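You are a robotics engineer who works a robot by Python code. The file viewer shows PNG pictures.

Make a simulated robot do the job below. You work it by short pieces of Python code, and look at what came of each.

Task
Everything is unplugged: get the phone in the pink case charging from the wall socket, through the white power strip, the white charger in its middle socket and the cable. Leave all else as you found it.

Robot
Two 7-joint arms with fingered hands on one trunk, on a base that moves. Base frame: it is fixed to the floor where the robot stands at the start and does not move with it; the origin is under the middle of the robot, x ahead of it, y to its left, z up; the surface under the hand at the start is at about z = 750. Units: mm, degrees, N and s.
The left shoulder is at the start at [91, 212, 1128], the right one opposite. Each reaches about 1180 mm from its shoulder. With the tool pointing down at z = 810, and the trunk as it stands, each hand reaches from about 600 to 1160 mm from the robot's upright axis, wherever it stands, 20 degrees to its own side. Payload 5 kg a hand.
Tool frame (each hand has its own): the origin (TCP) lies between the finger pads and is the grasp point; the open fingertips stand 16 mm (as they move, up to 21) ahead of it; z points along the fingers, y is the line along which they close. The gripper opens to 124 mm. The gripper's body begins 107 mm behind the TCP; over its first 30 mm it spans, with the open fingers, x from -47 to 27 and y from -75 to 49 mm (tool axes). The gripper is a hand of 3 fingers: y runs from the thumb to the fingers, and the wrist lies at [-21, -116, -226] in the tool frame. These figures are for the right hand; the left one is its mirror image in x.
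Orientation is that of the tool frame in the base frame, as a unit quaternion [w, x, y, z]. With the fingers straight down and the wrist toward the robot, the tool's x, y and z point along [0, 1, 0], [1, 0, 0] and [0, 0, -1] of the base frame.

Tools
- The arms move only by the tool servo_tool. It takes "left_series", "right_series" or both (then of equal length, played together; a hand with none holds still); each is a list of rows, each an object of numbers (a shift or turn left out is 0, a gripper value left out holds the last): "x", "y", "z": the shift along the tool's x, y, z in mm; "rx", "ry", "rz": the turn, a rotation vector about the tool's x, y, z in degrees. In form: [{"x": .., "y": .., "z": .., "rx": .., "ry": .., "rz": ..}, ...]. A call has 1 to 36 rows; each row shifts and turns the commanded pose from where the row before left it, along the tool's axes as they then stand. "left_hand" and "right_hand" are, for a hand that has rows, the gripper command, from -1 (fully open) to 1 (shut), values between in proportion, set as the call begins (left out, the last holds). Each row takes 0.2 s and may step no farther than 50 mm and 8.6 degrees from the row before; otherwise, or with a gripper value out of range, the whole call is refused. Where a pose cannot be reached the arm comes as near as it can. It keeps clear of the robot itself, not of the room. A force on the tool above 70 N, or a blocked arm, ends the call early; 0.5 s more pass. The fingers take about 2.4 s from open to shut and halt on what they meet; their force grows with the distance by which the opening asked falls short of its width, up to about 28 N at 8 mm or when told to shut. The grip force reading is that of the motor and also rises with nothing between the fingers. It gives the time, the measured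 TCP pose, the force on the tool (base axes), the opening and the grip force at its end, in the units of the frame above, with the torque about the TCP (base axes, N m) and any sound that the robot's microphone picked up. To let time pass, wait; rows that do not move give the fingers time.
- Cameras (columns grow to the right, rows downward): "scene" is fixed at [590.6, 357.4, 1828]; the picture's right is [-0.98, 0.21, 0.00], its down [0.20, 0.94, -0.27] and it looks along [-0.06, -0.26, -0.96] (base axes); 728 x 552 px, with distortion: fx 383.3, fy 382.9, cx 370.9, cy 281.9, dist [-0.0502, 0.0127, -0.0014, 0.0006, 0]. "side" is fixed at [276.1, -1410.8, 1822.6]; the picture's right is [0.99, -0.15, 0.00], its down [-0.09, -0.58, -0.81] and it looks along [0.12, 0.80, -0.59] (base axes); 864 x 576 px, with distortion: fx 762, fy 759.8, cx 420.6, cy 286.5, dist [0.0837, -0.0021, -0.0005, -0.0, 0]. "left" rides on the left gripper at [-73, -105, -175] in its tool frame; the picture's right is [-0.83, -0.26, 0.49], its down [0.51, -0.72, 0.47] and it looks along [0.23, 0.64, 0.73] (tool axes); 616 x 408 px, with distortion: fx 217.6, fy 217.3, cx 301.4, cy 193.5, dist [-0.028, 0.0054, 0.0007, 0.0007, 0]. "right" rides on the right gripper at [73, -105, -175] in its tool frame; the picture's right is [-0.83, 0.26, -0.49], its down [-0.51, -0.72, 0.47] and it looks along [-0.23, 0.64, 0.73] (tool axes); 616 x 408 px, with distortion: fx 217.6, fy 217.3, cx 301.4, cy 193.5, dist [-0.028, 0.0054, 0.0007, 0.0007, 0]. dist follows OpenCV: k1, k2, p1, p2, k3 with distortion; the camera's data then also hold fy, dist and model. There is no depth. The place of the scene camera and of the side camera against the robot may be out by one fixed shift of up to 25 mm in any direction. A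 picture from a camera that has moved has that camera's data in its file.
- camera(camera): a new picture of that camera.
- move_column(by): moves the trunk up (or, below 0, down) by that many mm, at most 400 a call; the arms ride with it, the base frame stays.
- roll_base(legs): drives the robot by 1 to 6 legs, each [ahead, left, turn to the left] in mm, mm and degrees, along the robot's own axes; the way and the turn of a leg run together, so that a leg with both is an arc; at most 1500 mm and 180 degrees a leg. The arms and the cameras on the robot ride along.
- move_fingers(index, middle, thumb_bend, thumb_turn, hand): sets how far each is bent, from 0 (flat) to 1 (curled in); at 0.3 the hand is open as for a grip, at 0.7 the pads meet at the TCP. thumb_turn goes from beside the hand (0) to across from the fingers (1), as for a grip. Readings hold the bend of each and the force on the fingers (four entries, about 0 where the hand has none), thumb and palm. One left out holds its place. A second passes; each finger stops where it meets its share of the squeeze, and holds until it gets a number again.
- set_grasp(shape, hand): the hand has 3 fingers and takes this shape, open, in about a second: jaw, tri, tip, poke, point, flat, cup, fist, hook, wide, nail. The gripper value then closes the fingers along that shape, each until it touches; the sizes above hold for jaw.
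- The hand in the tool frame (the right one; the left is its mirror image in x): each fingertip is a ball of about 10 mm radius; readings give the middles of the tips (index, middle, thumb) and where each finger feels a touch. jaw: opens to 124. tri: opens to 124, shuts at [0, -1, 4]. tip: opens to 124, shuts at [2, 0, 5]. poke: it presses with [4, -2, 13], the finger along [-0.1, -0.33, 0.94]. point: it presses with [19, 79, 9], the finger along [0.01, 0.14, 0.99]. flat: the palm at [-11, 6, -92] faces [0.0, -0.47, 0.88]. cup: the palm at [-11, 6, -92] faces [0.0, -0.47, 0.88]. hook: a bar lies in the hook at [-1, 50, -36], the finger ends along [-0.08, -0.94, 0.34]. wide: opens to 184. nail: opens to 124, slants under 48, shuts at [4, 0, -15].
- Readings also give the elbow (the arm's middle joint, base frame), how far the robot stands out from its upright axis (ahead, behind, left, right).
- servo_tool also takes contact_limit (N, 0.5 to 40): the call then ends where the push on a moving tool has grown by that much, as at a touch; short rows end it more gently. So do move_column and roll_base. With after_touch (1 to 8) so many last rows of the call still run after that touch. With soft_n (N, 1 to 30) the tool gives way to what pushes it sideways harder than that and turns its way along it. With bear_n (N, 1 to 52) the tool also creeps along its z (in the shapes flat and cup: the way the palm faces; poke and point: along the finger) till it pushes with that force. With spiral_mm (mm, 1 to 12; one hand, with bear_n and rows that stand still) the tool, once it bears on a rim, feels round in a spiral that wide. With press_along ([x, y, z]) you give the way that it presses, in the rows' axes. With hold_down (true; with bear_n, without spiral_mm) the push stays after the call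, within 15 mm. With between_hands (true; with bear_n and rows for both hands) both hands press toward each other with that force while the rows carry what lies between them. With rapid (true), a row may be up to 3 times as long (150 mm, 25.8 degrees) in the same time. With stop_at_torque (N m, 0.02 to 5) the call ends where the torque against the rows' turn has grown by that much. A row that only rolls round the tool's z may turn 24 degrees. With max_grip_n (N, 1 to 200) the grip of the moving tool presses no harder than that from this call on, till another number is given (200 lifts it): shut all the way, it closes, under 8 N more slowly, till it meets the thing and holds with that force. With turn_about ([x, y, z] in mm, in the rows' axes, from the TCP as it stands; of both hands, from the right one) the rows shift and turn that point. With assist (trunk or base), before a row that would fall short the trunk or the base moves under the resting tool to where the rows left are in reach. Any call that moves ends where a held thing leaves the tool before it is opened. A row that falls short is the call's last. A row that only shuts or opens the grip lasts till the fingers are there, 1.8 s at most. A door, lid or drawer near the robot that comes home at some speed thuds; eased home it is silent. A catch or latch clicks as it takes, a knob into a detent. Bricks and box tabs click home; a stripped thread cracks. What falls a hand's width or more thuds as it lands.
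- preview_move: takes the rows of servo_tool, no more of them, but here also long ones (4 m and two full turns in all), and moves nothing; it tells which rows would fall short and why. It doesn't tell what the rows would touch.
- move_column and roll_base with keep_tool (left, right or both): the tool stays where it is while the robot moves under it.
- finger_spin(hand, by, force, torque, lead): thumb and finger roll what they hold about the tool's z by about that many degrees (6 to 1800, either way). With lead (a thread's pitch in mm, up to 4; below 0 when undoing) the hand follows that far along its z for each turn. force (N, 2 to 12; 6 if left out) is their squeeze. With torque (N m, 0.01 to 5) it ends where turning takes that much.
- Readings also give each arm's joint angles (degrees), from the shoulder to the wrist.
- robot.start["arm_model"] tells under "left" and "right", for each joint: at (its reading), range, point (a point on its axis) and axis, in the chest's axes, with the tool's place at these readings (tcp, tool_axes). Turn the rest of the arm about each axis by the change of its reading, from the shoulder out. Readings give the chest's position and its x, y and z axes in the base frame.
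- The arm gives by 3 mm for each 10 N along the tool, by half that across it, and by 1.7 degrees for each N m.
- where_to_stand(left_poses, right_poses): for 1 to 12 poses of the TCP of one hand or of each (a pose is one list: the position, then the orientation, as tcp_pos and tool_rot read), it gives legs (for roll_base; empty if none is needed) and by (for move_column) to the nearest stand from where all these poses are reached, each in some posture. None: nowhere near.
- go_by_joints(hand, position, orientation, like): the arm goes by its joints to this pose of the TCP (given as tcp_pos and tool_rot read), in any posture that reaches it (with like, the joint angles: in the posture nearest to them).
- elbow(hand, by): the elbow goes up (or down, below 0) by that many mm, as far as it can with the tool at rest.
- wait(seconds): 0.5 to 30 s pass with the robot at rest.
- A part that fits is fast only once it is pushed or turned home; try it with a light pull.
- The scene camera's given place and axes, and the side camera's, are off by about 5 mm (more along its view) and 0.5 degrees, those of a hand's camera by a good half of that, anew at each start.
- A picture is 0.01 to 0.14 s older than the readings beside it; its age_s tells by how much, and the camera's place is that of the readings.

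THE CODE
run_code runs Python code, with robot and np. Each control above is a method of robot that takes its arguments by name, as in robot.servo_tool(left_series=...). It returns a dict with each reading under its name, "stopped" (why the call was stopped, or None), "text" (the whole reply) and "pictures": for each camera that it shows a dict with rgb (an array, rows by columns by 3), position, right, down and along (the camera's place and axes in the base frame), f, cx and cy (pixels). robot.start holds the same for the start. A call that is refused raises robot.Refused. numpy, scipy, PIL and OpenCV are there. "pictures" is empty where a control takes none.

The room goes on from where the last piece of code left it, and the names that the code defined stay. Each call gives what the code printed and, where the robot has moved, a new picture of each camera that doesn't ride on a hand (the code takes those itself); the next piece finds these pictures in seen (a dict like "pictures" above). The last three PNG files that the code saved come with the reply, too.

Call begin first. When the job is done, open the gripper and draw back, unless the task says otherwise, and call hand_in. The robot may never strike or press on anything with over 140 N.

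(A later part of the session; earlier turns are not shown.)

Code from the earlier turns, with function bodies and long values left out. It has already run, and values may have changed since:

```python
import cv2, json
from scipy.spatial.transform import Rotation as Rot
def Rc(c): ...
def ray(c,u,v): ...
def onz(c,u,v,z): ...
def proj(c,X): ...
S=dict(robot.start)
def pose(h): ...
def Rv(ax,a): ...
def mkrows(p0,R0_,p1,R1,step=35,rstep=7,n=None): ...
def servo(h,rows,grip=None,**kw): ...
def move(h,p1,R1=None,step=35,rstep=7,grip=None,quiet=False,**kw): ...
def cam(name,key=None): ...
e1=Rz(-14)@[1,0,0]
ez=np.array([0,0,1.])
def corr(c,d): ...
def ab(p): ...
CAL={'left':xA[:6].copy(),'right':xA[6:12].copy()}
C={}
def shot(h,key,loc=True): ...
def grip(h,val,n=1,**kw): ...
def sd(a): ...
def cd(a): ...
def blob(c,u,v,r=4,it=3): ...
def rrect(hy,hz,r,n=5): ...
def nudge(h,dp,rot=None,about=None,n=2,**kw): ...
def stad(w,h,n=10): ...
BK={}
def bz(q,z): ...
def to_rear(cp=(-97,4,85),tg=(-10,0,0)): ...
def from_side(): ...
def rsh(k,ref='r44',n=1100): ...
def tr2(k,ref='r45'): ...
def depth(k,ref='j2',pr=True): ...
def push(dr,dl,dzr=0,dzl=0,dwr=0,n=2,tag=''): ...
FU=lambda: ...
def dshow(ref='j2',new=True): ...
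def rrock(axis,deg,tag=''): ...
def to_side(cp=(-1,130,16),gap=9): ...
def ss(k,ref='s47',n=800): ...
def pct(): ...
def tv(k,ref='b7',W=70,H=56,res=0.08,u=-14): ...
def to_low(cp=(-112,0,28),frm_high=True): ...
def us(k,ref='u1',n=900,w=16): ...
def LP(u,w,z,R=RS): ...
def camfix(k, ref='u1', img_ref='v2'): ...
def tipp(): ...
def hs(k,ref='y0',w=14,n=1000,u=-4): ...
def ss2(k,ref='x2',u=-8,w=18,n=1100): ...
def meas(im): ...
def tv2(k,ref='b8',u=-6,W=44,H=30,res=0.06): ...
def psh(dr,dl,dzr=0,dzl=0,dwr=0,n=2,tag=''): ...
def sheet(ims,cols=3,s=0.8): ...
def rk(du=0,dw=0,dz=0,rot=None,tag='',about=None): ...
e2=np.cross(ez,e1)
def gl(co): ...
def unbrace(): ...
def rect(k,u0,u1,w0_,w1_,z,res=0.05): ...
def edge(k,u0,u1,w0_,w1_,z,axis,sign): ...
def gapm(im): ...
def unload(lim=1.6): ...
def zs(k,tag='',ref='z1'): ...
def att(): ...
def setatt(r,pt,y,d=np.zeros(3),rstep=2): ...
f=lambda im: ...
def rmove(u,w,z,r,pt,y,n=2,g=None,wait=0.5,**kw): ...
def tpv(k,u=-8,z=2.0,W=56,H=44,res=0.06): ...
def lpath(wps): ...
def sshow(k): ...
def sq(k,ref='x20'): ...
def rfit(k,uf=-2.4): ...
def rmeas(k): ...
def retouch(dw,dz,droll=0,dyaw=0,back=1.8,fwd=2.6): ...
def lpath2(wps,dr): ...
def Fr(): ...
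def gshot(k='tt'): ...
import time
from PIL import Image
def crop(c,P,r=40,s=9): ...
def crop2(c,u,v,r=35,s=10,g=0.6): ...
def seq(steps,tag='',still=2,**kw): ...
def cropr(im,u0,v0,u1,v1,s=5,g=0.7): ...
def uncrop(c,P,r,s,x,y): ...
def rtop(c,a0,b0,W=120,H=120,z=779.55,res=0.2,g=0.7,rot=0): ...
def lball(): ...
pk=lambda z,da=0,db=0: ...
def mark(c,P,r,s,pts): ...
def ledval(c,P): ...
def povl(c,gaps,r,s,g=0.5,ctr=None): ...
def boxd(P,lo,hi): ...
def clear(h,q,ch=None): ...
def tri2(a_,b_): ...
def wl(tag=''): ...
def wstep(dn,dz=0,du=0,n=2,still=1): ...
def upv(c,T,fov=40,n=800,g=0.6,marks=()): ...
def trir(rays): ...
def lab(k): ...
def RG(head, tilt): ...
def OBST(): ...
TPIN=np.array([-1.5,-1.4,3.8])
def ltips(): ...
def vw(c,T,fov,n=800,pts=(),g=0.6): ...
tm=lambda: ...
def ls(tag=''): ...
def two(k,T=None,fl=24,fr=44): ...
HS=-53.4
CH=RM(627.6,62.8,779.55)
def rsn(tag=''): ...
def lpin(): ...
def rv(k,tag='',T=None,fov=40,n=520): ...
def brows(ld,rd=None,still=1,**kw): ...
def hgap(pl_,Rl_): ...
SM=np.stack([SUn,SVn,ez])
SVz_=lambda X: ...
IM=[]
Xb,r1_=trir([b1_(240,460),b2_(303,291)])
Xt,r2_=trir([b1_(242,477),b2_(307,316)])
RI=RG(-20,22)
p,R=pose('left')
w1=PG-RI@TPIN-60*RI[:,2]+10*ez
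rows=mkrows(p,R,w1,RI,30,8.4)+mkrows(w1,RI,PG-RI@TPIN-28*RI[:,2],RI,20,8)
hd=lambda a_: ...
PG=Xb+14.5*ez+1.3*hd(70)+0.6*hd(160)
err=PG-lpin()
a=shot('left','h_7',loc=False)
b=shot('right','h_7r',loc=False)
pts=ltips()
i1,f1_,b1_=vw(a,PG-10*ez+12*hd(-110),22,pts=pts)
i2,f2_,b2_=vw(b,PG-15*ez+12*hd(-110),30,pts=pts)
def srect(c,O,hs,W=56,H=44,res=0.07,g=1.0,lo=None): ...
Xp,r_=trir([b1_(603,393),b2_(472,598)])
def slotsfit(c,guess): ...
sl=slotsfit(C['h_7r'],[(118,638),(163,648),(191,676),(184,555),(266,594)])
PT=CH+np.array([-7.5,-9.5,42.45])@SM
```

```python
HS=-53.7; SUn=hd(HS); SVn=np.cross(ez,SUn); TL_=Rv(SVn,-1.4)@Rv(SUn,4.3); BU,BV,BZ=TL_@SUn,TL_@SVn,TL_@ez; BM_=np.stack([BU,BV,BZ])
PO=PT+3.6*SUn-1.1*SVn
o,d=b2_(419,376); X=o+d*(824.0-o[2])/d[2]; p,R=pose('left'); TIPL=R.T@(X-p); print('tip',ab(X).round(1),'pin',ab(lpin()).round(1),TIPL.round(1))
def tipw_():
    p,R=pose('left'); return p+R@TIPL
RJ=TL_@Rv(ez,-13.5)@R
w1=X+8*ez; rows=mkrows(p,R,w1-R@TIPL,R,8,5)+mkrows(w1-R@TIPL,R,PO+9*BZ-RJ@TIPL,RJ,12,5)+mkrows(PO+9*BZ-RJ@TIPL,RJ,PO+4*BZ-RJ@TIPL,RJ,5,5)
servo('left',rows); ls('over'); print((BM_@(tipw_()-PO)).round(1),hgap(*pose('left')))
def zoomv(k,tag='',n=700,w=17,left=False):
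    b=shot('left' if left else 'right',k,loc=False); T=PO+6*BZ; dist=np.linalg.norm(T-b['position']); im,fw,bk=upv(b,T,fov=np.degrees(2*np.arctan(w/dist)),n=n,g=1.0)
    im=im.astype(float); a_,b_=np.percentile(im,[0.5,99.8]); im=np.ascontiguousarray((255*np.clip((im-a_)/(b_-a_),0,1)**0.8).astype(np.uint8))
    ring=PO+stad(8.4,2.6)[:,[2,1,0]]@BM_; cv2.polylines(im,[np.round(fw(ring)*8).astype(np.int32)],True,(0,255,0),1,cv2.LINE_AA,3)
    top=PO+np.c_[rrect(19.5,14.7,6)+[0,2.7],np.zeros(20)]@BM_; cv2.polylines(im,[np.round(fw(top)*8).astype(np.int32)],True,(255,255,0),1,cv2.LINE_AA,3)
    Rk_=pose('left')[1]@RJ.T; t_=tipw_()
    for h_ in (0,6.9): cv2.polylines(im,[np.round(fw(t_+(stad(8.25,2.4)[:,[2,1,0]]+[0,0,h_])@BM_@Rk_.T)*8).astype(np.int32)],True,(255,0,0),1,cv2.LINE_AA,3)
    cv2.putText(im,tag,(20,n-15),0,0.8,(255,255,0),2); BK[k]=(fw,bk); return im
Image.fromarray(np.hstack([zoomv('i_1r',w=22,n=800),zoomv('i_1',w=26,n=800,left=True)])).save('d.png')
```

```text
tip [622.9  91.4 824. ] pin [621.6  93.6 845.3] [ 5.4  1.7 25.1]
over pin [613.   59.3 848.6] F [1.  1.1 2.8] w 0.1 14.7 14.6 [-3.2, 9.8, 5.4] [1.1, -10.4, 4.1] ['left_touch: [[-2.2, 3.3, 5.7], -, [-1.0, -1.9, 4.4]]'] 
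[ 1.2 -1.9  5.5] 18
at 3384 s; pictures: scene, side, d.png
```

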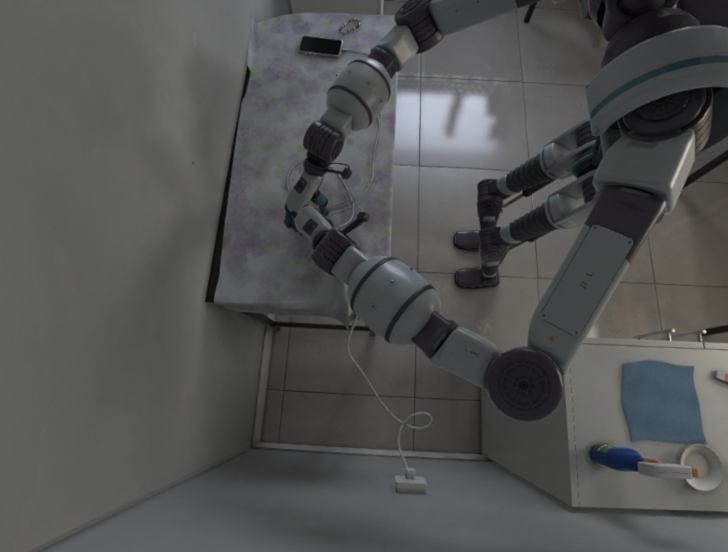

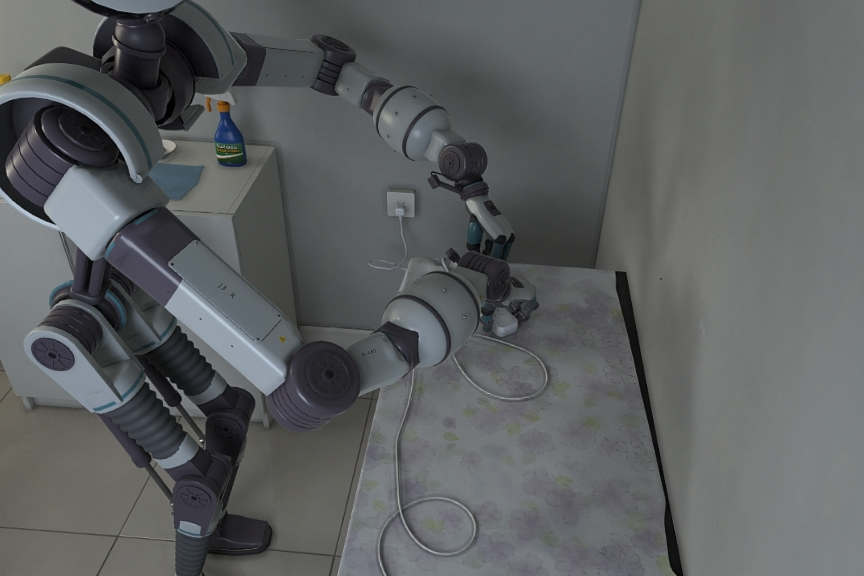

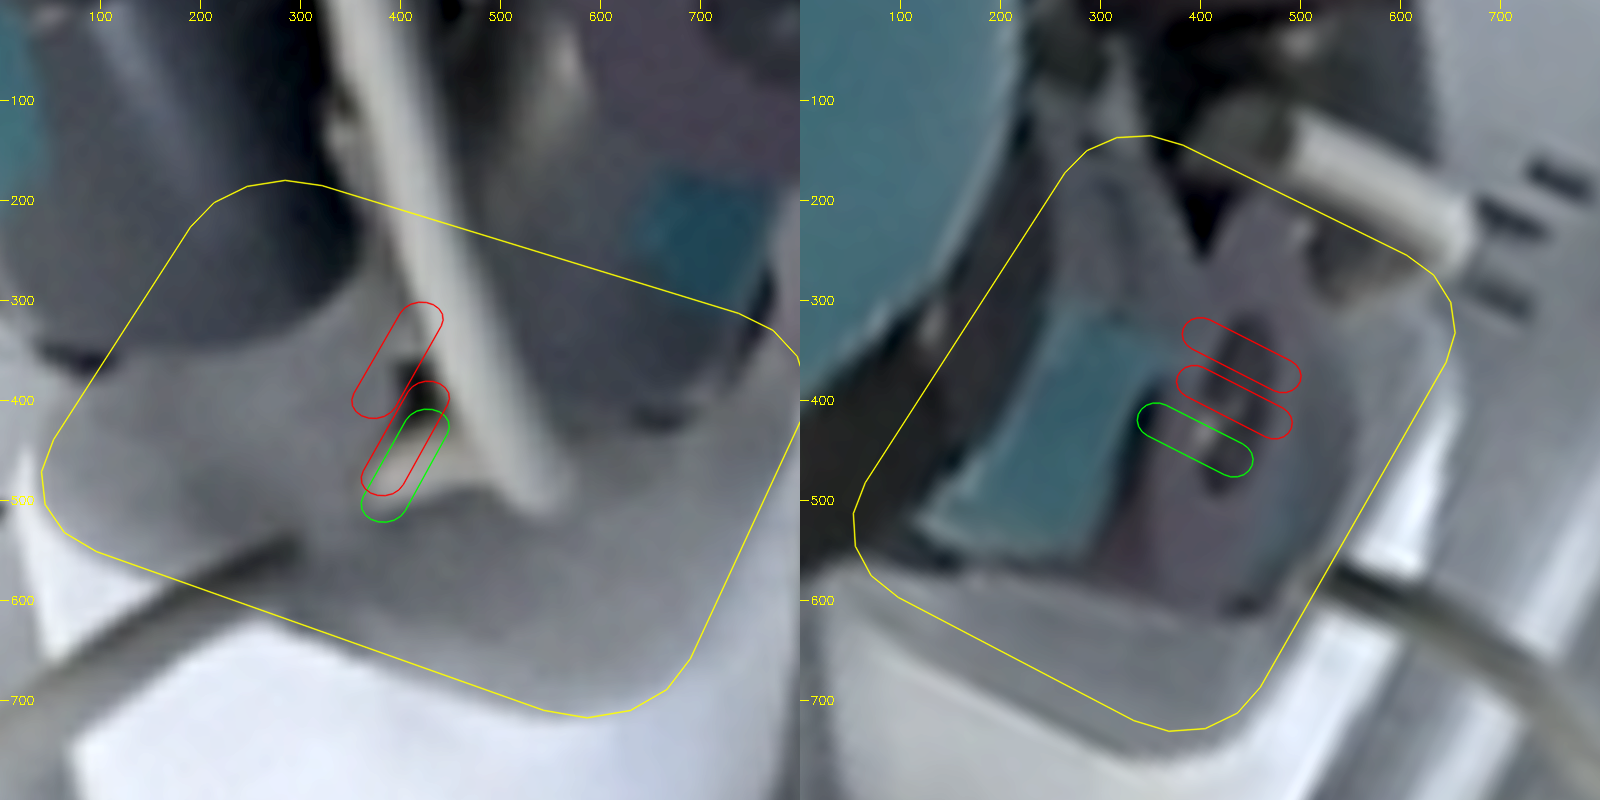

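```python
TIPL=TIPL+RJ.T@(3.0*BZ+1.2*BV)
def tpath(wps,step=8,R1=None,still=0,**kw):
    p,R=pose('left'); rows=[]; R1=RJ if R1 is None else R1
    for w in wps:
        q=PO+np.array(w,float)@BM_-R1@TIPL; rows+=mkrows(p,R,q,R1,step,5); p,R=q,R1
    servo('left',rows+[{'x':0.}]*still,**kw)
def lt_(tag=''):
    F=BM_@np.array(S['left_ft_force']); print(tag,'tip',(BM_@(tipw_()-PO)).round(1),'F',F.round(1),S['left_finger forces'][0],S['left_finger forces'][4],S['left_fingertips'][0],S['left_fingertips'][2],[l for l in S['text'].split('\n') if 'heard' in l],(S['stopped'] or '')[:40]); return F[2]
tpath([(-3,-2,19),(-16,-20,14)],step=9,still=1); lt_('front'); I1=zoomv('i_2r','front',w=34,n=530)
tpath([(-4,-24,9)],step=9,still=1); lt_('f2'); I2=zoomv('i_3r','f2',w=34,n=530)
tpath([(0,-8,7),(0,0,4)],step=7,still=1); lt_('over'); I3=zoomv('i_4r','over',w=22,n=530)
Image.fromarray(np.hstack([I1,I2,I3])).save('d.png')
```

```text
front tip [-16.7 -18.   12.7] F [ 0.8  6.  -3.3] 12.4 12.6 [-3.9, 10.6, 5.9] [0.4, -9.0, 4.2] [] 
f2 tip [ -5.5 -23.7   8.7] F [-1.4  6.6 -2.8] 13.5 13.7 [-3.9, 10.6, 5.9] [0.4, -9.0, 4.2] [] 
over tip [ 0.5 -2.8  5.6] F [-0.6  0.9  1.5] 14.6 14.9 [-3.9, 10.6, 5.9] [0.4, -9.0, 4.2] [] 
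at 3389 s; pictures: scene, side, d.png
```

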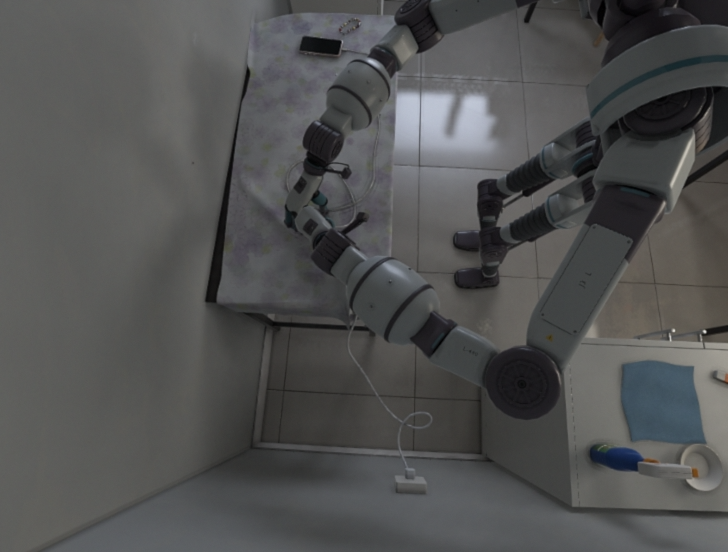

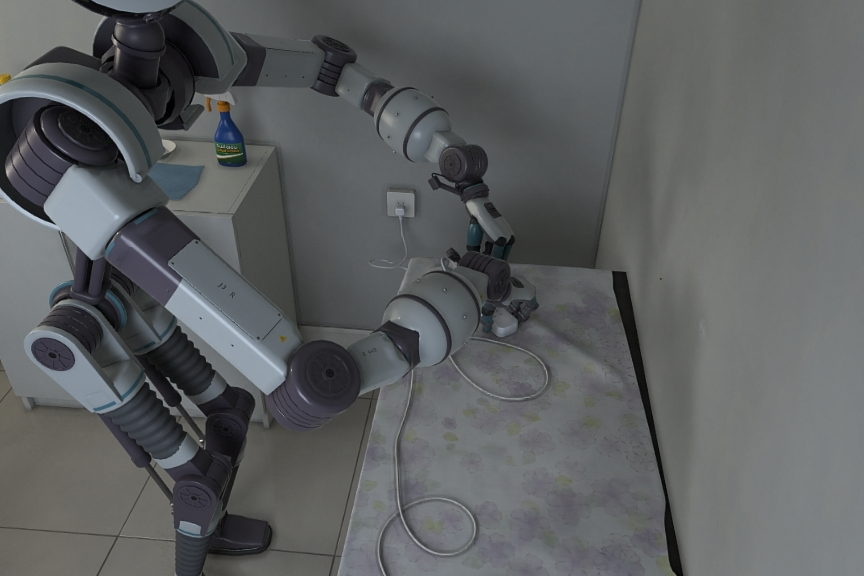

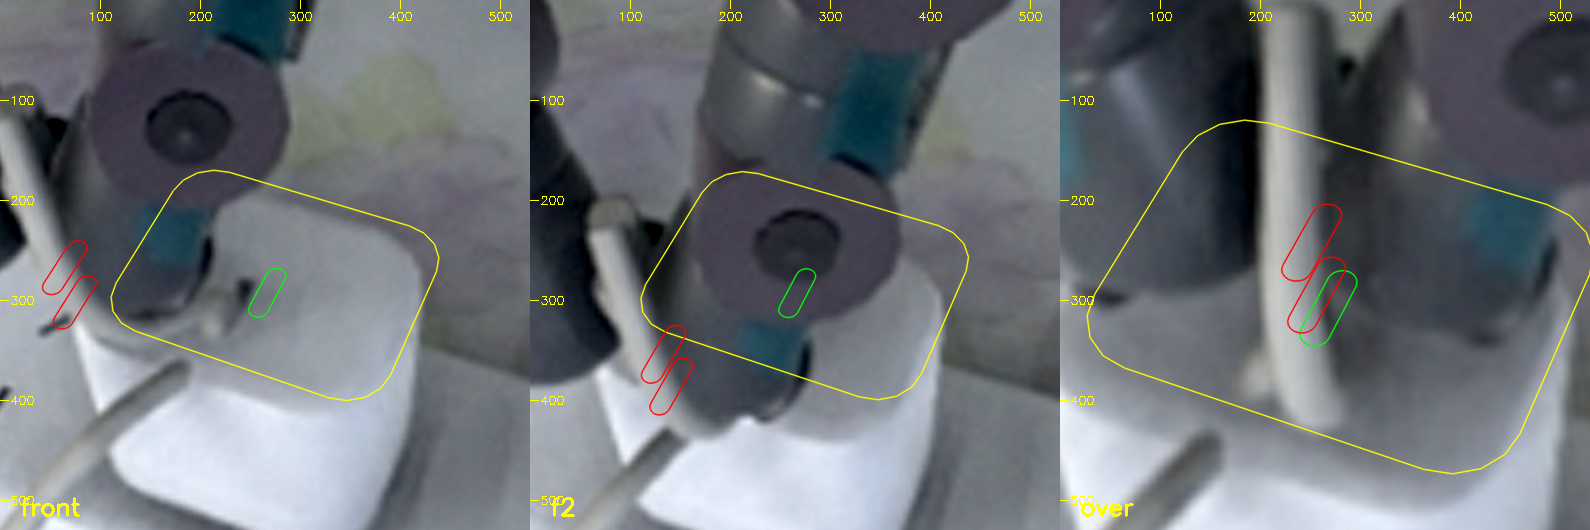

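```python
tpath([(1,9,9),(-3,2,6)],step=8,still=1); lt_('back'); rsn()
REF=C['h_7r']; G0=cv2.cvtColor(REF['rgb'],cv2.COLOR_RGB2GRAY).astype(np.float32)
def topshift(c):
    # shift of the charger's top (S,V) against the reference picture, from its free right/front part
    def rc(cc): 
        X,Y=np.meshgrid(np.arange(-30,36,0.15),np.arange(12,-32,-0.15)); P=PO0+X.reshape(-1,1)*SUn+Y.reshape(-1,1)*SVn; uv=proj(REF,P).reshape(*X.shape,2).astype(np.float32)
        g=cv2.remap(cv2.cvtColor(cc['rgb'],cv2.COLOR_RGB2GRAY).astype(np.float32),uv[...,0],uv[...,1],cv2.INTER_CUBIC); return cv2.GaussianBlur(g,(0,0),3)-cv2.GaussianBlur(g,(0,0),14)
    A_,B_=rc(REF),rc(c); x0,x1,y0,y1=int(34/.15),int(58/.15),int(19/.15),int(31/.15)
    m=cv2.matchTemplate(B_,A_[y0:y1,x0:x1],cv2.TM_CCOEFF_NORMED); m=m[y0-60:y0+61,x0-50:x0+51]; j,i=np.unravel_index(m.argmax(),m.shape); return np.array([(i-50)*.15,-(j-60)*.15]),round(float(m.max()),2)
PO0=PO.copy()
def zv2(k,tag='',n=700,w=20):
    global PO,PORef
    c=cam('right'); cr_=dict(REF,rgb=c['rgb']); sh,sc_=topshift(cr_); PORef=PO0+sh[0]*SUn+sh[1]*SVn
    cn=corr(c,CAL['right']); PO=cn['position']+Rc(cn)@(Rc(REF).T@(PORef-REF['position'])); C[k]=cr_
    T=PO0+5*BZ-2*SVn; dist=np.linalg.norm(T-REF['position']); im,fw,bk=upv(cr_,T,fov=np.degrees(2*np.arctan(w/dist)),n=n,g=1.0)
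    im=im.astype(float); a_,b_=np.percentile(im,[0.5,99.8]); im=np.ascontiguousarray((255*np.clip((im-a_)/(b_-a_),0,1)**0.8).astype(np.uint8))
    pl_=lambda X,col: cv2.polylines(im,[np.round(fw(X)*8).astype(np.int32)],True,col,1,cv2.LINE_AA,3)
    pl_(PORef+stad(8.4,2.6)[:,[2,1,0]]@BM_,(0,255,0)); pl_(PORef+np.c_[rrect(19.5,14.7,6)+[0,2.7],np.zeros(20)]@BM_,(255,255,0))
    t_=tipw_()-PO+PORef; Rk_=pose('left')[1]@RJ.T; pl_(t_+stad(8.25,2.4)[:,[2,1,0]]@BM_@Rk_.T,(255,0,0))
    for X in ltips(): q=fw(X-PO+PORef)[0]; cv2.drawMarker(im,(int(q[0]),int(q[1])),(255,0,0),cv2.MARKER_CROSS,10,1)
    cv2.putText(im,'%s sh %.1f %.1f %.2f'%(tag,sh[0],sh[1],sc_),(20,n-15),0,0.6,(255,255,0),2); BK[k]=(fw,bk); return im
I1=zv2('i_5r','back',n=800,w=24); print((BM_@(PO-PO0)).round(1)); lt_()
tpath([(0,0,4)],step=4,still=1); I2=zv2('i_6r','over',n=800,w=24); lt_()
Image.fromarray(np.hstack([I1,I2])).save('d.png')
```

```text
back tip [-2.2  3.5  5.9] F [0.1 0.3 1. ] 14.5 14.8 [-3.9, 10.6, 5.9] [0.4, -9.0, 4.2] [] 
 R [662.4  14.3 769.1] F [-0.1  0.4  6.9] w 42.6 [18.3, 17.0, 0.0, 0.0, 30.0, 0.0] ['right_touch: [[8.1, 22.8, 5.0], [-16.5, 24.2, 7.9], [-0.9, -31.8, 4.1]]'] 
[-1.6 -3.4 -0.8]
 tip [-0.6  6.9  6.7] F [0.1 0.3 1. ] 14.5 14.8 [-3.9, 10.6, 5.9] [0.4, -9.0, 4.2] [] 
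 tip [ 1.4 -0.1  4.8] F [-0.3  0.6  2. ] 14.5 15.4 [-3.9, 10.6, 5.9] [0.4, -9.0, 4.2] [] 
at 3391 s; pictures: scene, side, d.png
```

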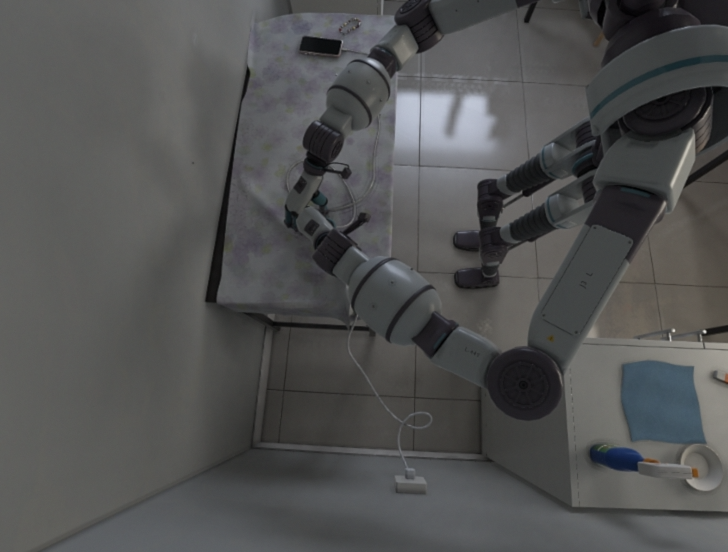

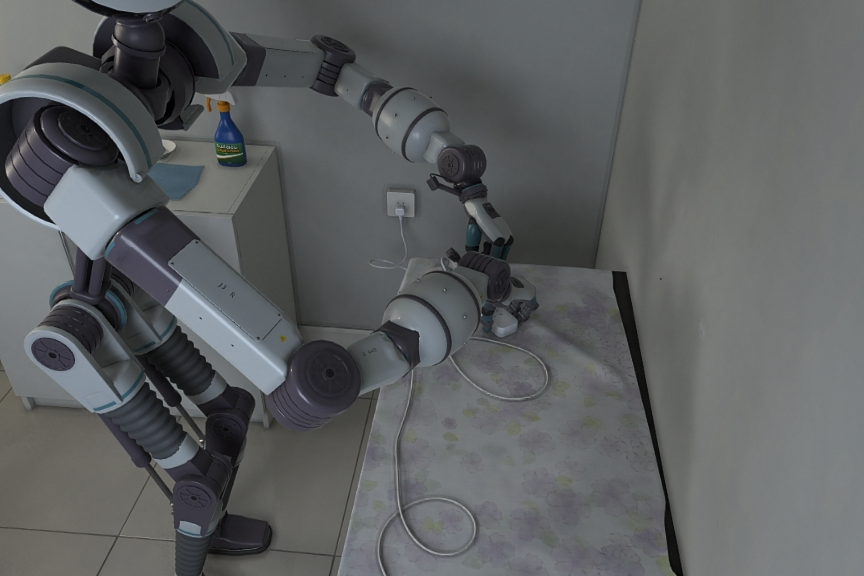

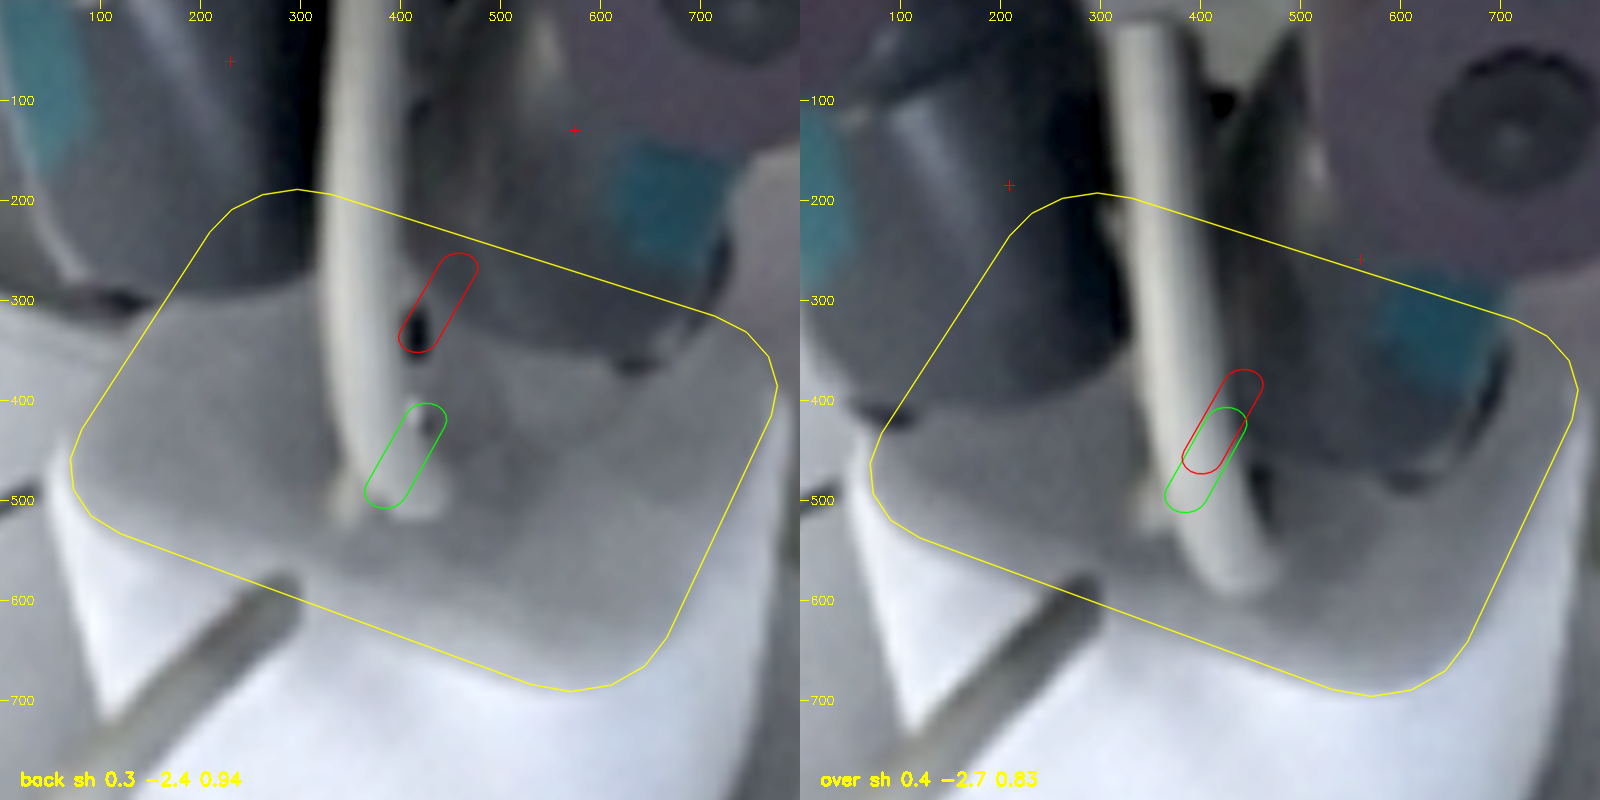

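```python
def tseq(steps,tag='',still=0,pic=True,n=530):
    # steps: (dS,dV,dZ,rot) about the plug's tip
    p,R=pose('left'); rr=[]; Rc_=R.copy()
    for dS,dV,dZ,rot in steps:
        M=np.eye(3) if rot is None else Rv(*rot); gq=Rc_@TIPL; d=np.array([dS,dV,dZ])@BM_+gq-M@gq
        rr.append(dict(zip(['x','y','z','rx','ry','rz'],map(float,np.r_[Rc_.T@d,np.degrees(Rot.from_matrix(Rc_.T@M@Rc_).as_rotvec())])))); Rc_=M@Rc_
    servo('left',rr+[{'x':0.}]*still)
    if pic: IM.append(zv2('j_r',tag+' F%.1f'%(BM_@np.array(S['left_ft_force']))[2],n=n,w=20))
    return lt_(tag)
def att2(): r_=np.degrees(Rot.from_matrix(pose('left')[1]@RJ.T).as_rotvec()); return (BM_@r_).round(1)
def show():
    L_=list(IM)
    while len(L_)%3: L_.append(np.zeros_like(L_[0]))
    Image.fromarray(np.vstack([np.hstack(L_[i:i+3]) for i in range(0,len(L_),3)])).save('d.png'); print(att2(),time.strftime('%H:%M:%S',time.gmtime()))
IM=[]; t_=BM_@(tipw_()-PO)
tseq([(-t_[0]/2,(-1.2-t_[1])/2,-0.7,(SUn,-5))]*2,'tilt')
for i in range(5):
    t_=BM_@(tipw_()-PO); cS=float(np.clip(-t_[0],-0.8,0.8)) if (abs(t_[0])>0.35 and t_[2]>0.8) else 0.
    F=tseq([(cS,0,-1.8,None)],'d%d'%i)
    if F>6.5: break
show()
```

```text
tilt tip [-1.8 -1.7  4.9] F [-0.6  0.3  1.8] 14.7 15.4 [-3.9, 10.6, 5.9] [0.4, -9.0, 4.2] [] 
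d0 tip [-0.6 -3.2  2.8] F [-1.2  0.4  3.7] 14.8 16.2 [-2.5, 10.7, 6.1] [0.4, -9.0, 4.2] [] 
d1 tip [ 0.1 -2.3  1.5] F [-1.4 -0.3  8.8] 15.3 17.1 [-2.5, 10.7, 6.1] [0.4, -9.0, 4.2] [] 
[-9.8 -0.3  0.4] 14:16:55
at 3394 s; pictures: scene, side, d.png
```

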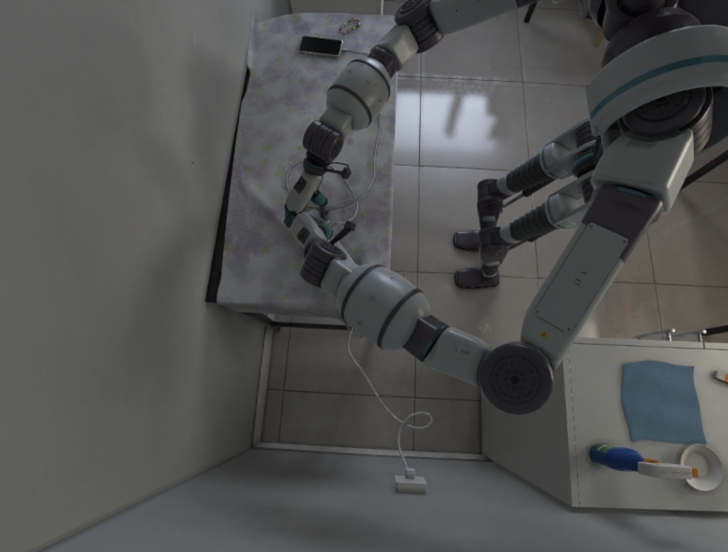

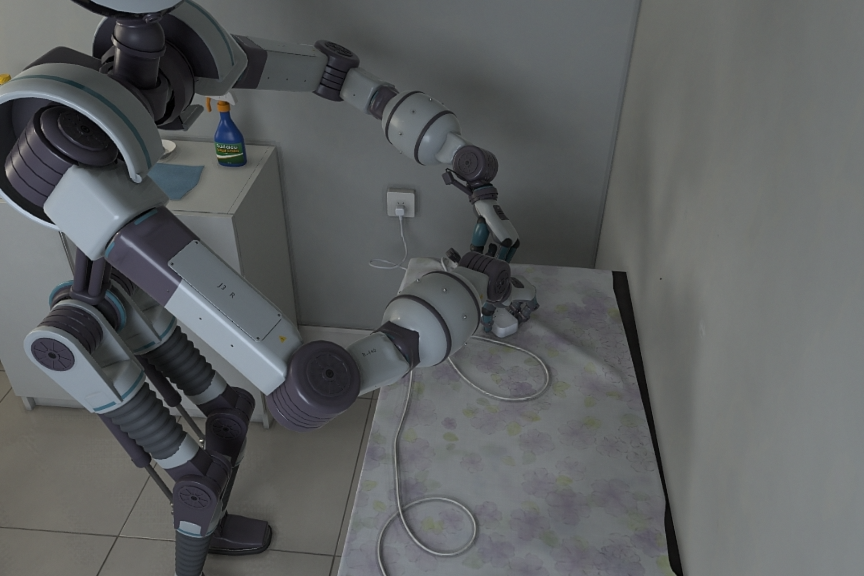

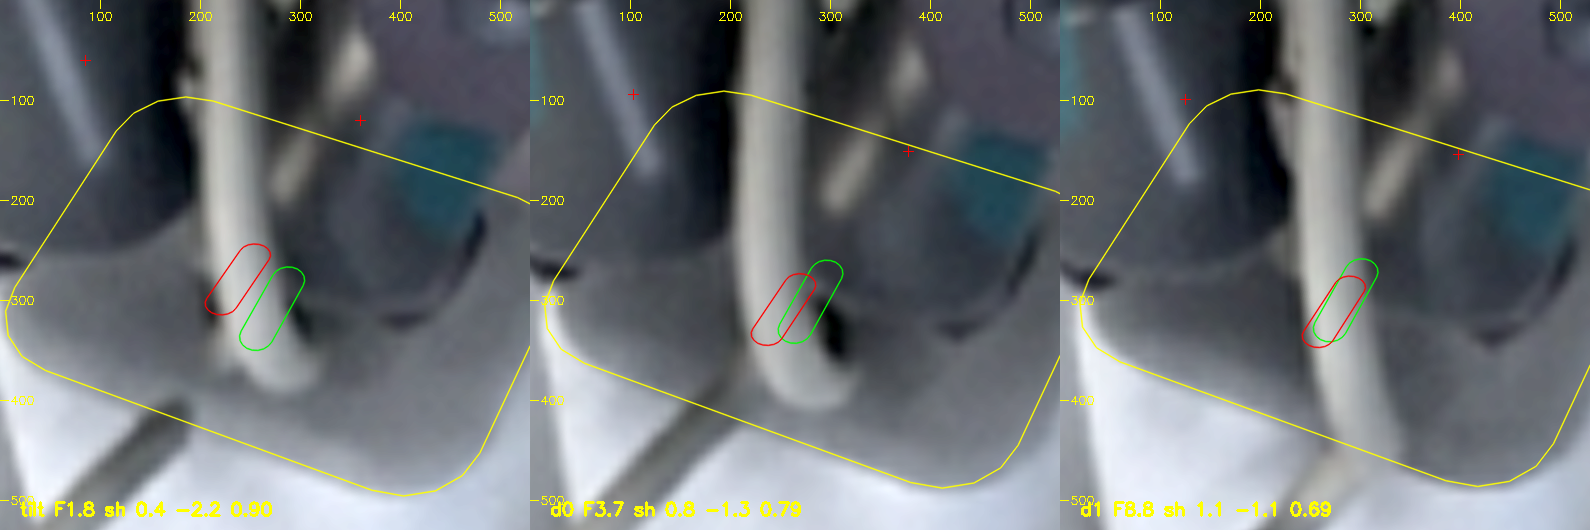

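```python
I0=zv2('j_0','now',n=800,w=45)
IM=[]; tseq([(0,2,5,(SUn,5)),(0,5,5,(SUn,5))],'up',pic=False)
I1=zv2('j_1','up',n=800,w=45); rsn()
Image.fromarray(np.hstack([I0,I1])).save('d.png'); print(att2())
```

```text
up tip [-0.5  3.6  8.7] F [0.5 0.  0.1] 15.0 14.9 [-2.8, 10.5, 5.9] [0.4, -9.0, 4.2] [] 
 R [664.3  14.1 770.6] F [-0.9 -2.   5.2] w 42.3 [18.2, 16.6, 0.0, 0.1, 30.4, 0.1] ['right_touch: [[8.1, 22.3, 5.3], [-17.2, 23.7, 6.9], [-1.1, -31.8, 3.9]]'] 
[ 0.1 -0.2 -0.1]
at 3399 s; pictures: scene, side, d.png
```

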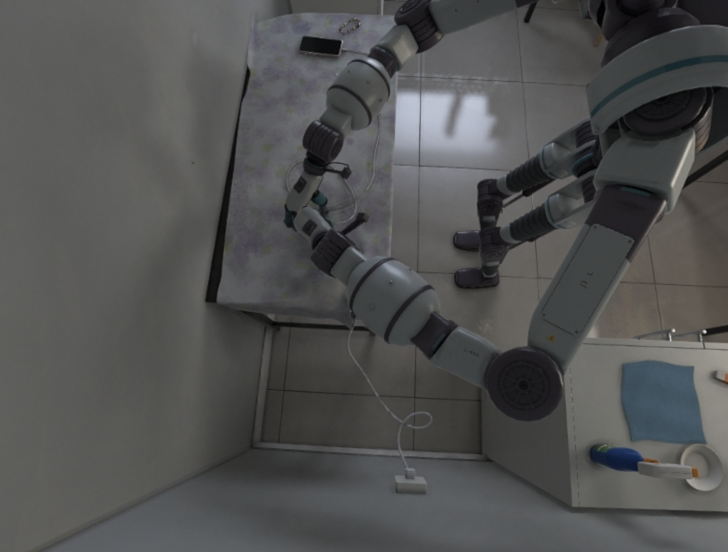

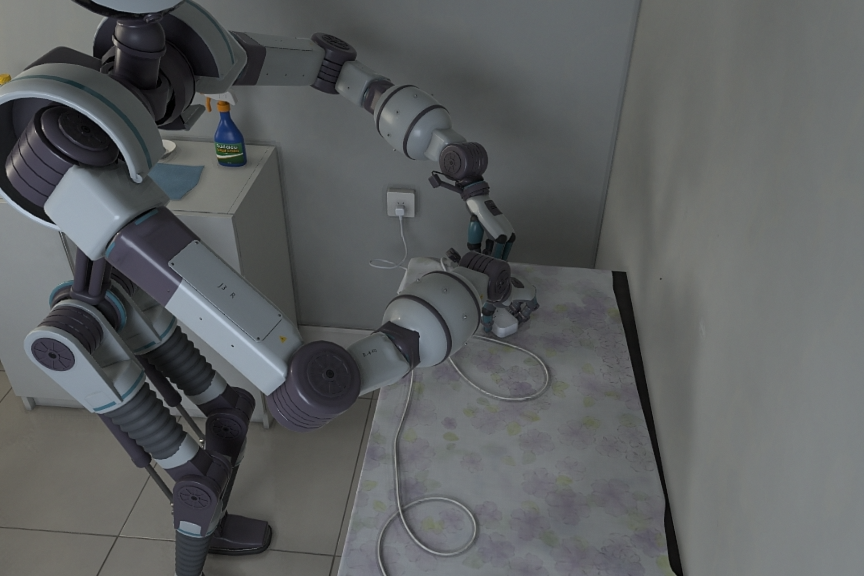

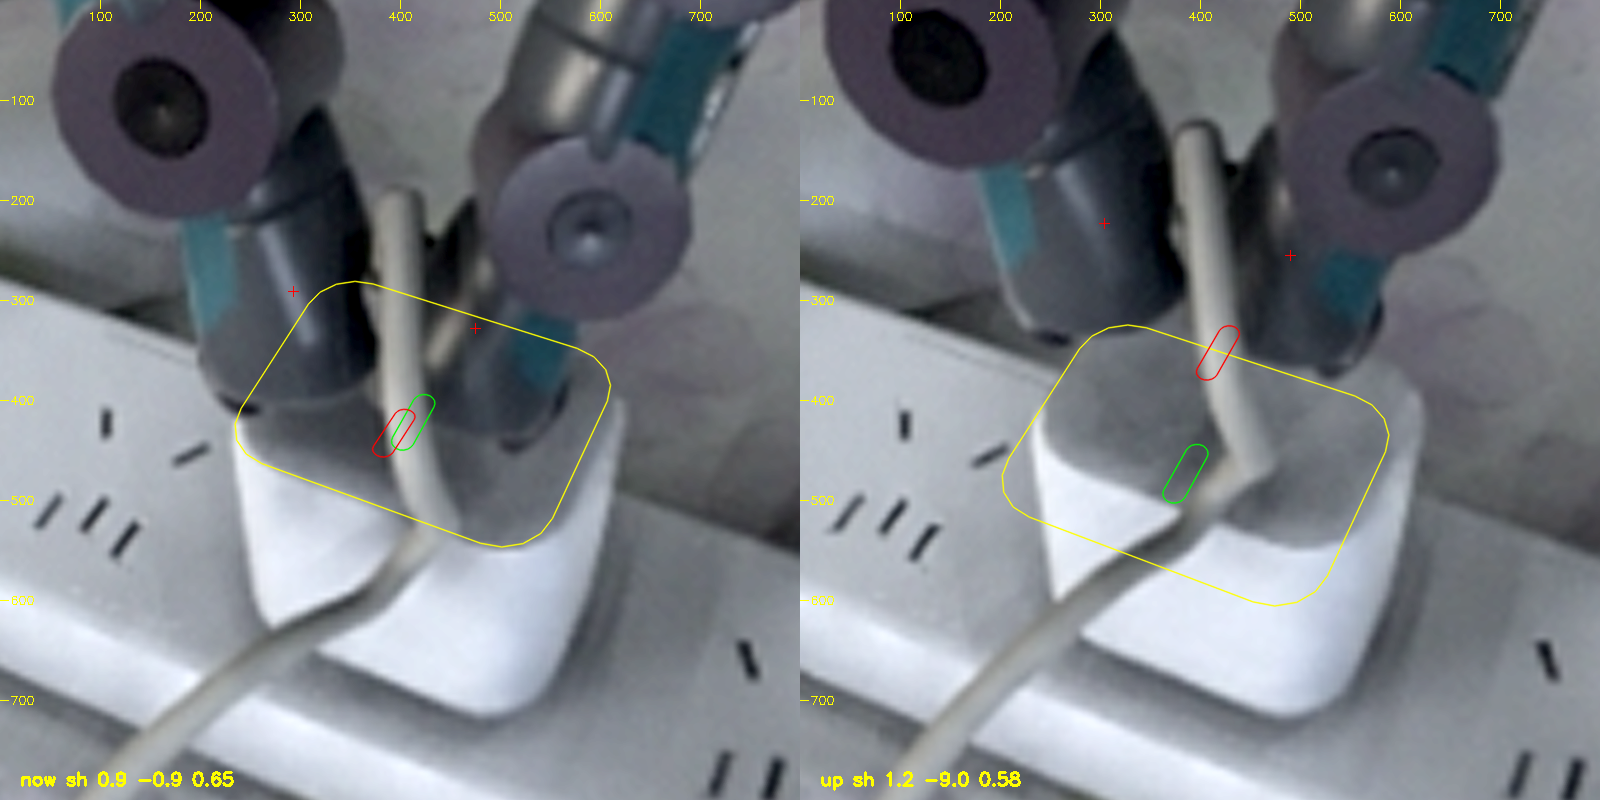

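```python
def topshift(c):
    def rc(cc): 
        X,Y=np.meshgrid(np.arange(-30,42,0.15),np.arange(12,-32,-0.15)); P=PO0+X.reshape(-1,1)*SUn+Y.reshape(-1,1)*SVn; uv=proj(REF,P).reshape(*X.shape,2).astype(np.float32)
        g=cv2.remap(cv2.cvtColor(cc['rgb'],cv2.COLOR_RGB2GRAY).astype(np.float32),uv[...,0],uv[...,1],cv2.INTER_CUBIC); return cv2.GaussianBlur(g,(0,0),3)-cv2.GaussianBlur(g,(0,0),14)
    A_,B_=rc(C['i_5r']),rc(c); x0,x1,y0,y1=int(41/.15),int(61/.15),int(15/.15),int(33/.15)
    m=cv2.matchTemplate(B_,A_[y0:y1,x0:x1],cv2.TM_CCOEFF_NORMED); m=m[y0-25:y0+26,x0-25:x0+26]; j,i=np.unravel_index(m.argmax(),m.shape); return np.array([0.3+(i-25)*.15,-2.4-(j-25)*.15]),round(float(m.max()),2)
fw5,bk5=BK['i_5r']; rawuv=lambda bk,u,v: proj(REF,bk(u,v)[0]+100*bk(u,v)[1])
uvF0=rawuv(bk5,417,362); uvI=rawuv(bk5,660,150); uvPort=rawuv(bk5,432,425); print(uvF0,uvI)
def up6(im): g=cv2.resize(cv2.cvtColor(im,cv2.COLOR_RGB2GRAY).astype(np.float32),None,fx=6,fy=6,interpolation=cv2.INTER_CUBIC); return cv2.GaussianBlur(g,(0,0),3)-cv2.GaussianBlur(g,(0,0),20)
u0_,v0_=np.round(uvI).astype(int); TPL=up6(C['i_5r']['rgb'][v0_-15:v0_+15,u0_-15:u0_+15])[12:-12,12:-12]
def vis(k='j_r',h=0.):
    im=C[k]['rgb']; W=up6(im[v0_-45:v0_+45,u0_-45:u0_+45]); m=cv2.matchTemplate(W,TPL,cv2.TM_CCOEFF_NORMED); j,i=np.unravel_index(m.argmax(),m.shape)
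    sh=(np.array([i,j])-12)/6.-30; uv=uvF0+0.92*sh; o,d=ray(REF,*uv); X=o+d*((PORef+h*BZ-o)@BZ)/(d@BZ)
    return (BM_@(X-PORef))[:2]-[0.43,-4.0],round(float(m.max()),2)
IM=[zv2('j_r','up',n=530)]; t_=BM_@(tipw_()-PO); print('kin',t_.round(1),'vis',vis(h=t_[2]))
tseq([(-t_[0]/2,-t_[1]/2,(3-t_[2])/2,None)]*2,'over'); t_=BM_@(tipw_()-PO); print('vis',vis(h=t_[2]))
for i in range(4):
    F=tseq([(0,0,-1.6,None)],'d%d'%i); t_=BM_@(tipw_()-PO); print('   vis0',vis(),'vis h',vis(h=t_[2]))
    if F>2.5: break
show()
```

```text
[232.5 177.5] [254.02 161.52]
kin [-0.5  3.8  8.6] vis (array([-0.23,  4.9 ]), 0.9)
over tip [-1.8 -0.5  2.1] F [ 0.4  0.  -0.2] 15.0 15.0 [-2.8, 10.5, 5.9] [0.4, -9.0, 4.2] [] 
vis (array([-0.14,  0.61]), 0.84)
d0 tip [-2.2 -1.4  0.5] F [ 1.  -0.3  2.2] 15.4 15.0 [-2.8, 10.5, 5.9] [0.4, -9.0, 4.2] [] 
   vis0 (array([-1.2 ,  1.79]), 0.83) vis h (array([-1.04,  1.5 ]), 0.83)
d1 tip [-1.5 -1.9  0.2] F [ 0.6 -0.3  5.9] 15.5 15.8 [-2.8, 10.5, 5.9] [0.4, -9.0, 4.2] [] 
   vis0 (array([-0.75,  0.89]), 0.8) vis h (array([-0.69,  0.79]), 0.8)
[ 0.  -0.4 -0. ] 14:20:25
at 3403 s; pictures: scene, side, d.png
```

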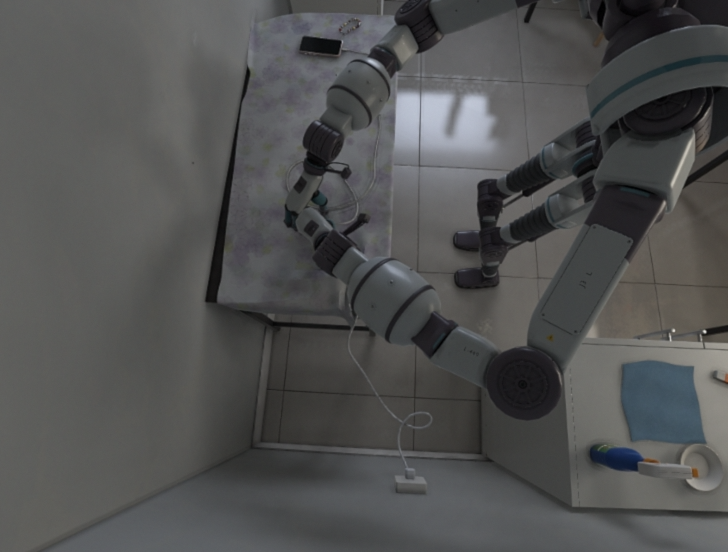

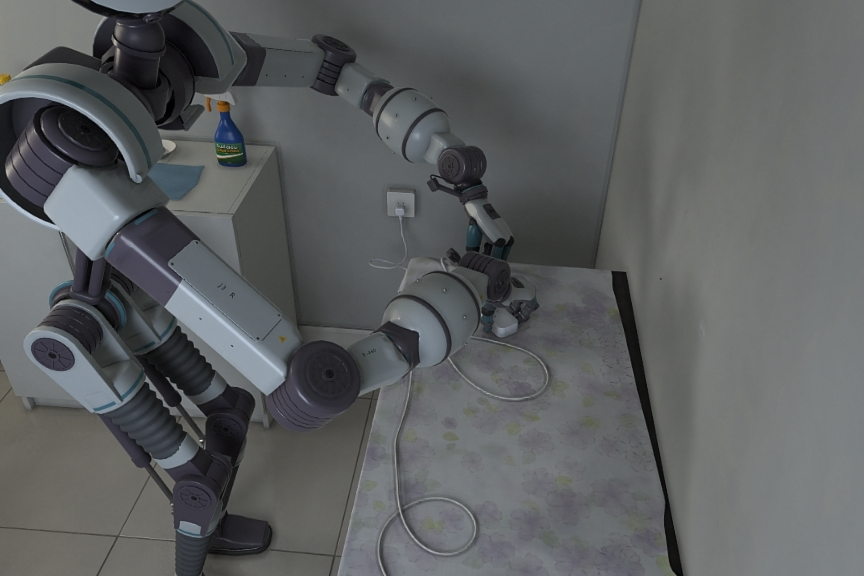

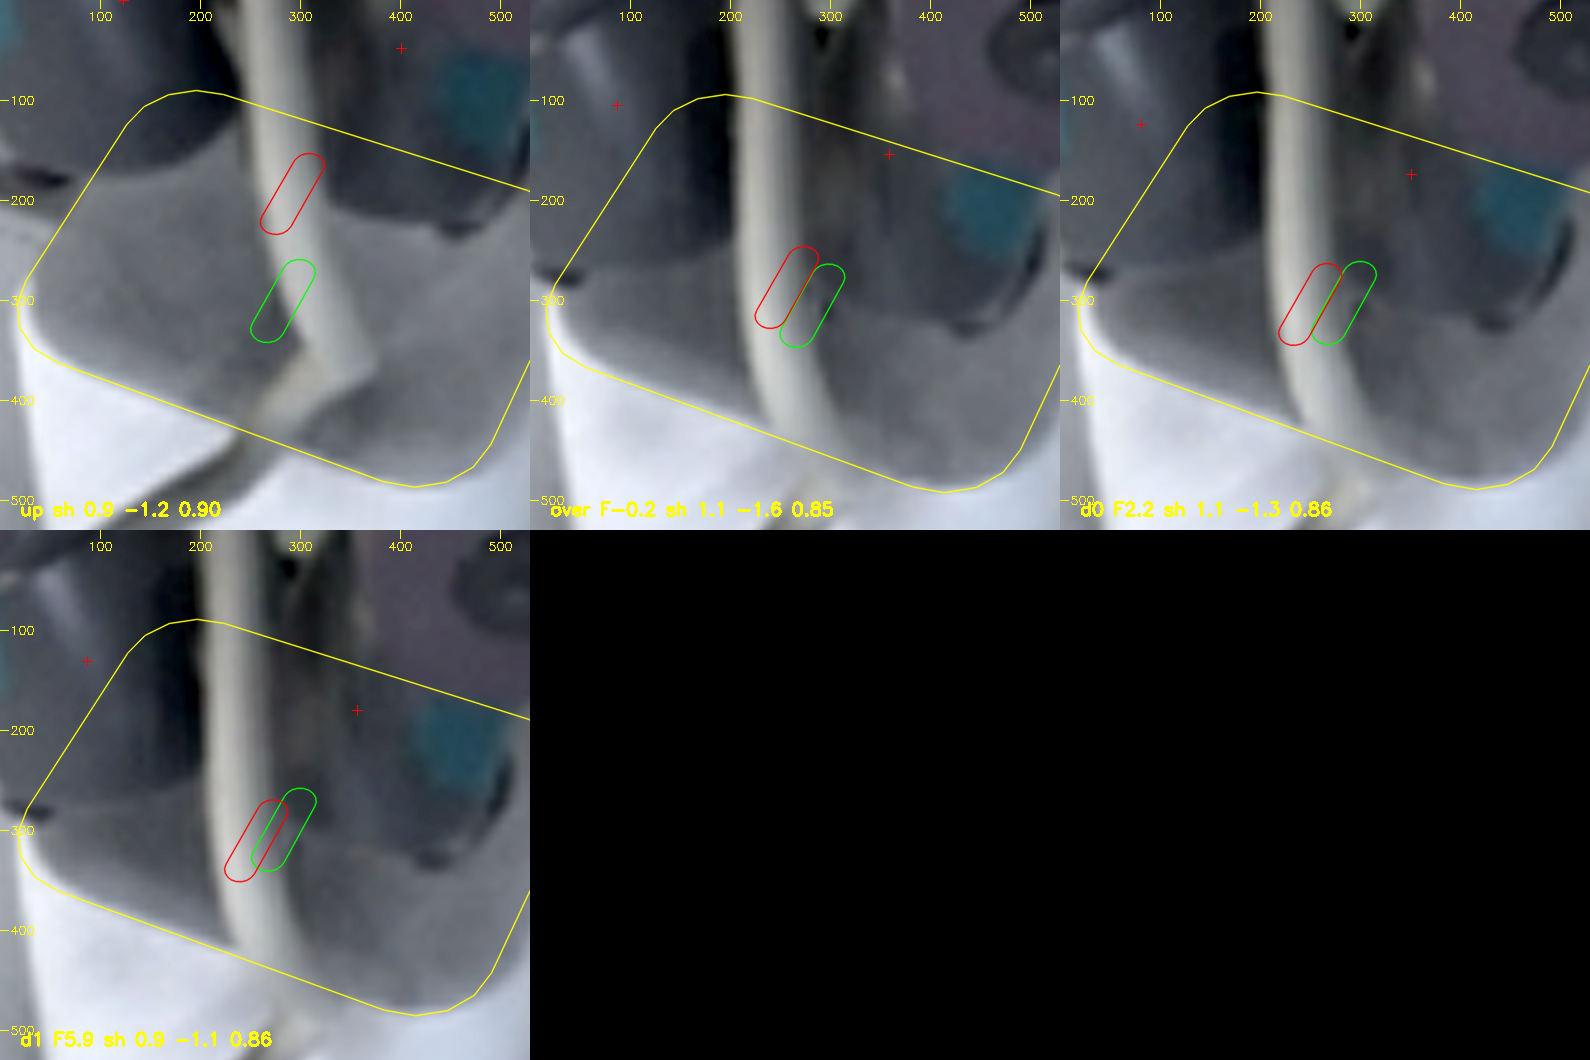

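```python
IM=[]
tseq([(0,-0.4,1.6,(SUn,-5)),(0,-0.4,0,(SUn,-5))],'tilt')
LOG=[]
for i in range(5):
    F=tseq([(0.7,0,0,None)],'s%d'%i,pic=(i%2==1)); Fv=BM_@np.array(S['left_ft_force']); LOG.append(F)
    if Fv[0]<-2.2: break
show()
```

```text
tilt tip [-1.8 -0.6  0.8] F [0.1 0.3 1. ] 15.8 15.5 [-2.8, 10.5, 5.9] [0.4, -9.0, 4.2] [] 
s0 tip [-1.5 -0.4  0.8] F [ 1.  -0.4  2.8] 15.4 15.8 [-3.1, 10.7, 5.9] [0.4, -9.0, 4.2] [] 
s1 tip [-0.2 -1.2  2.4] F [-1.   0.5  1.7] 15.1 15.7 [-3.1, 10.7, 5.9] [0.4, -9.0, 4.2] [] 
s2 tip [ 0.4 -1.2  0.8] F [ 0.7 -0.2  2.3] 15.6 15.5 [-3.1, 10.7, 6.3] [0.4, -9.0, 4.2] ['heard: click'] 
s3 tip [ 0.7 -1.   0.8] F [-0.3 -0.2  2.2] 15.5 15.8 [-3.3, 10.2, 5.6] [0.4, -9.0, 4.2] [] 
s4 tip [ 0.7 -1.   0.8] F [-1.5  0.5  1.4] 15.4 15.8 [-3.3, 10.2, 5.6] [0.4, -9.0, 4.2] [] 
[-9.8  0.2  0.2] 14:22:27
at 3409 s; pictures: scene, side, d.png
```

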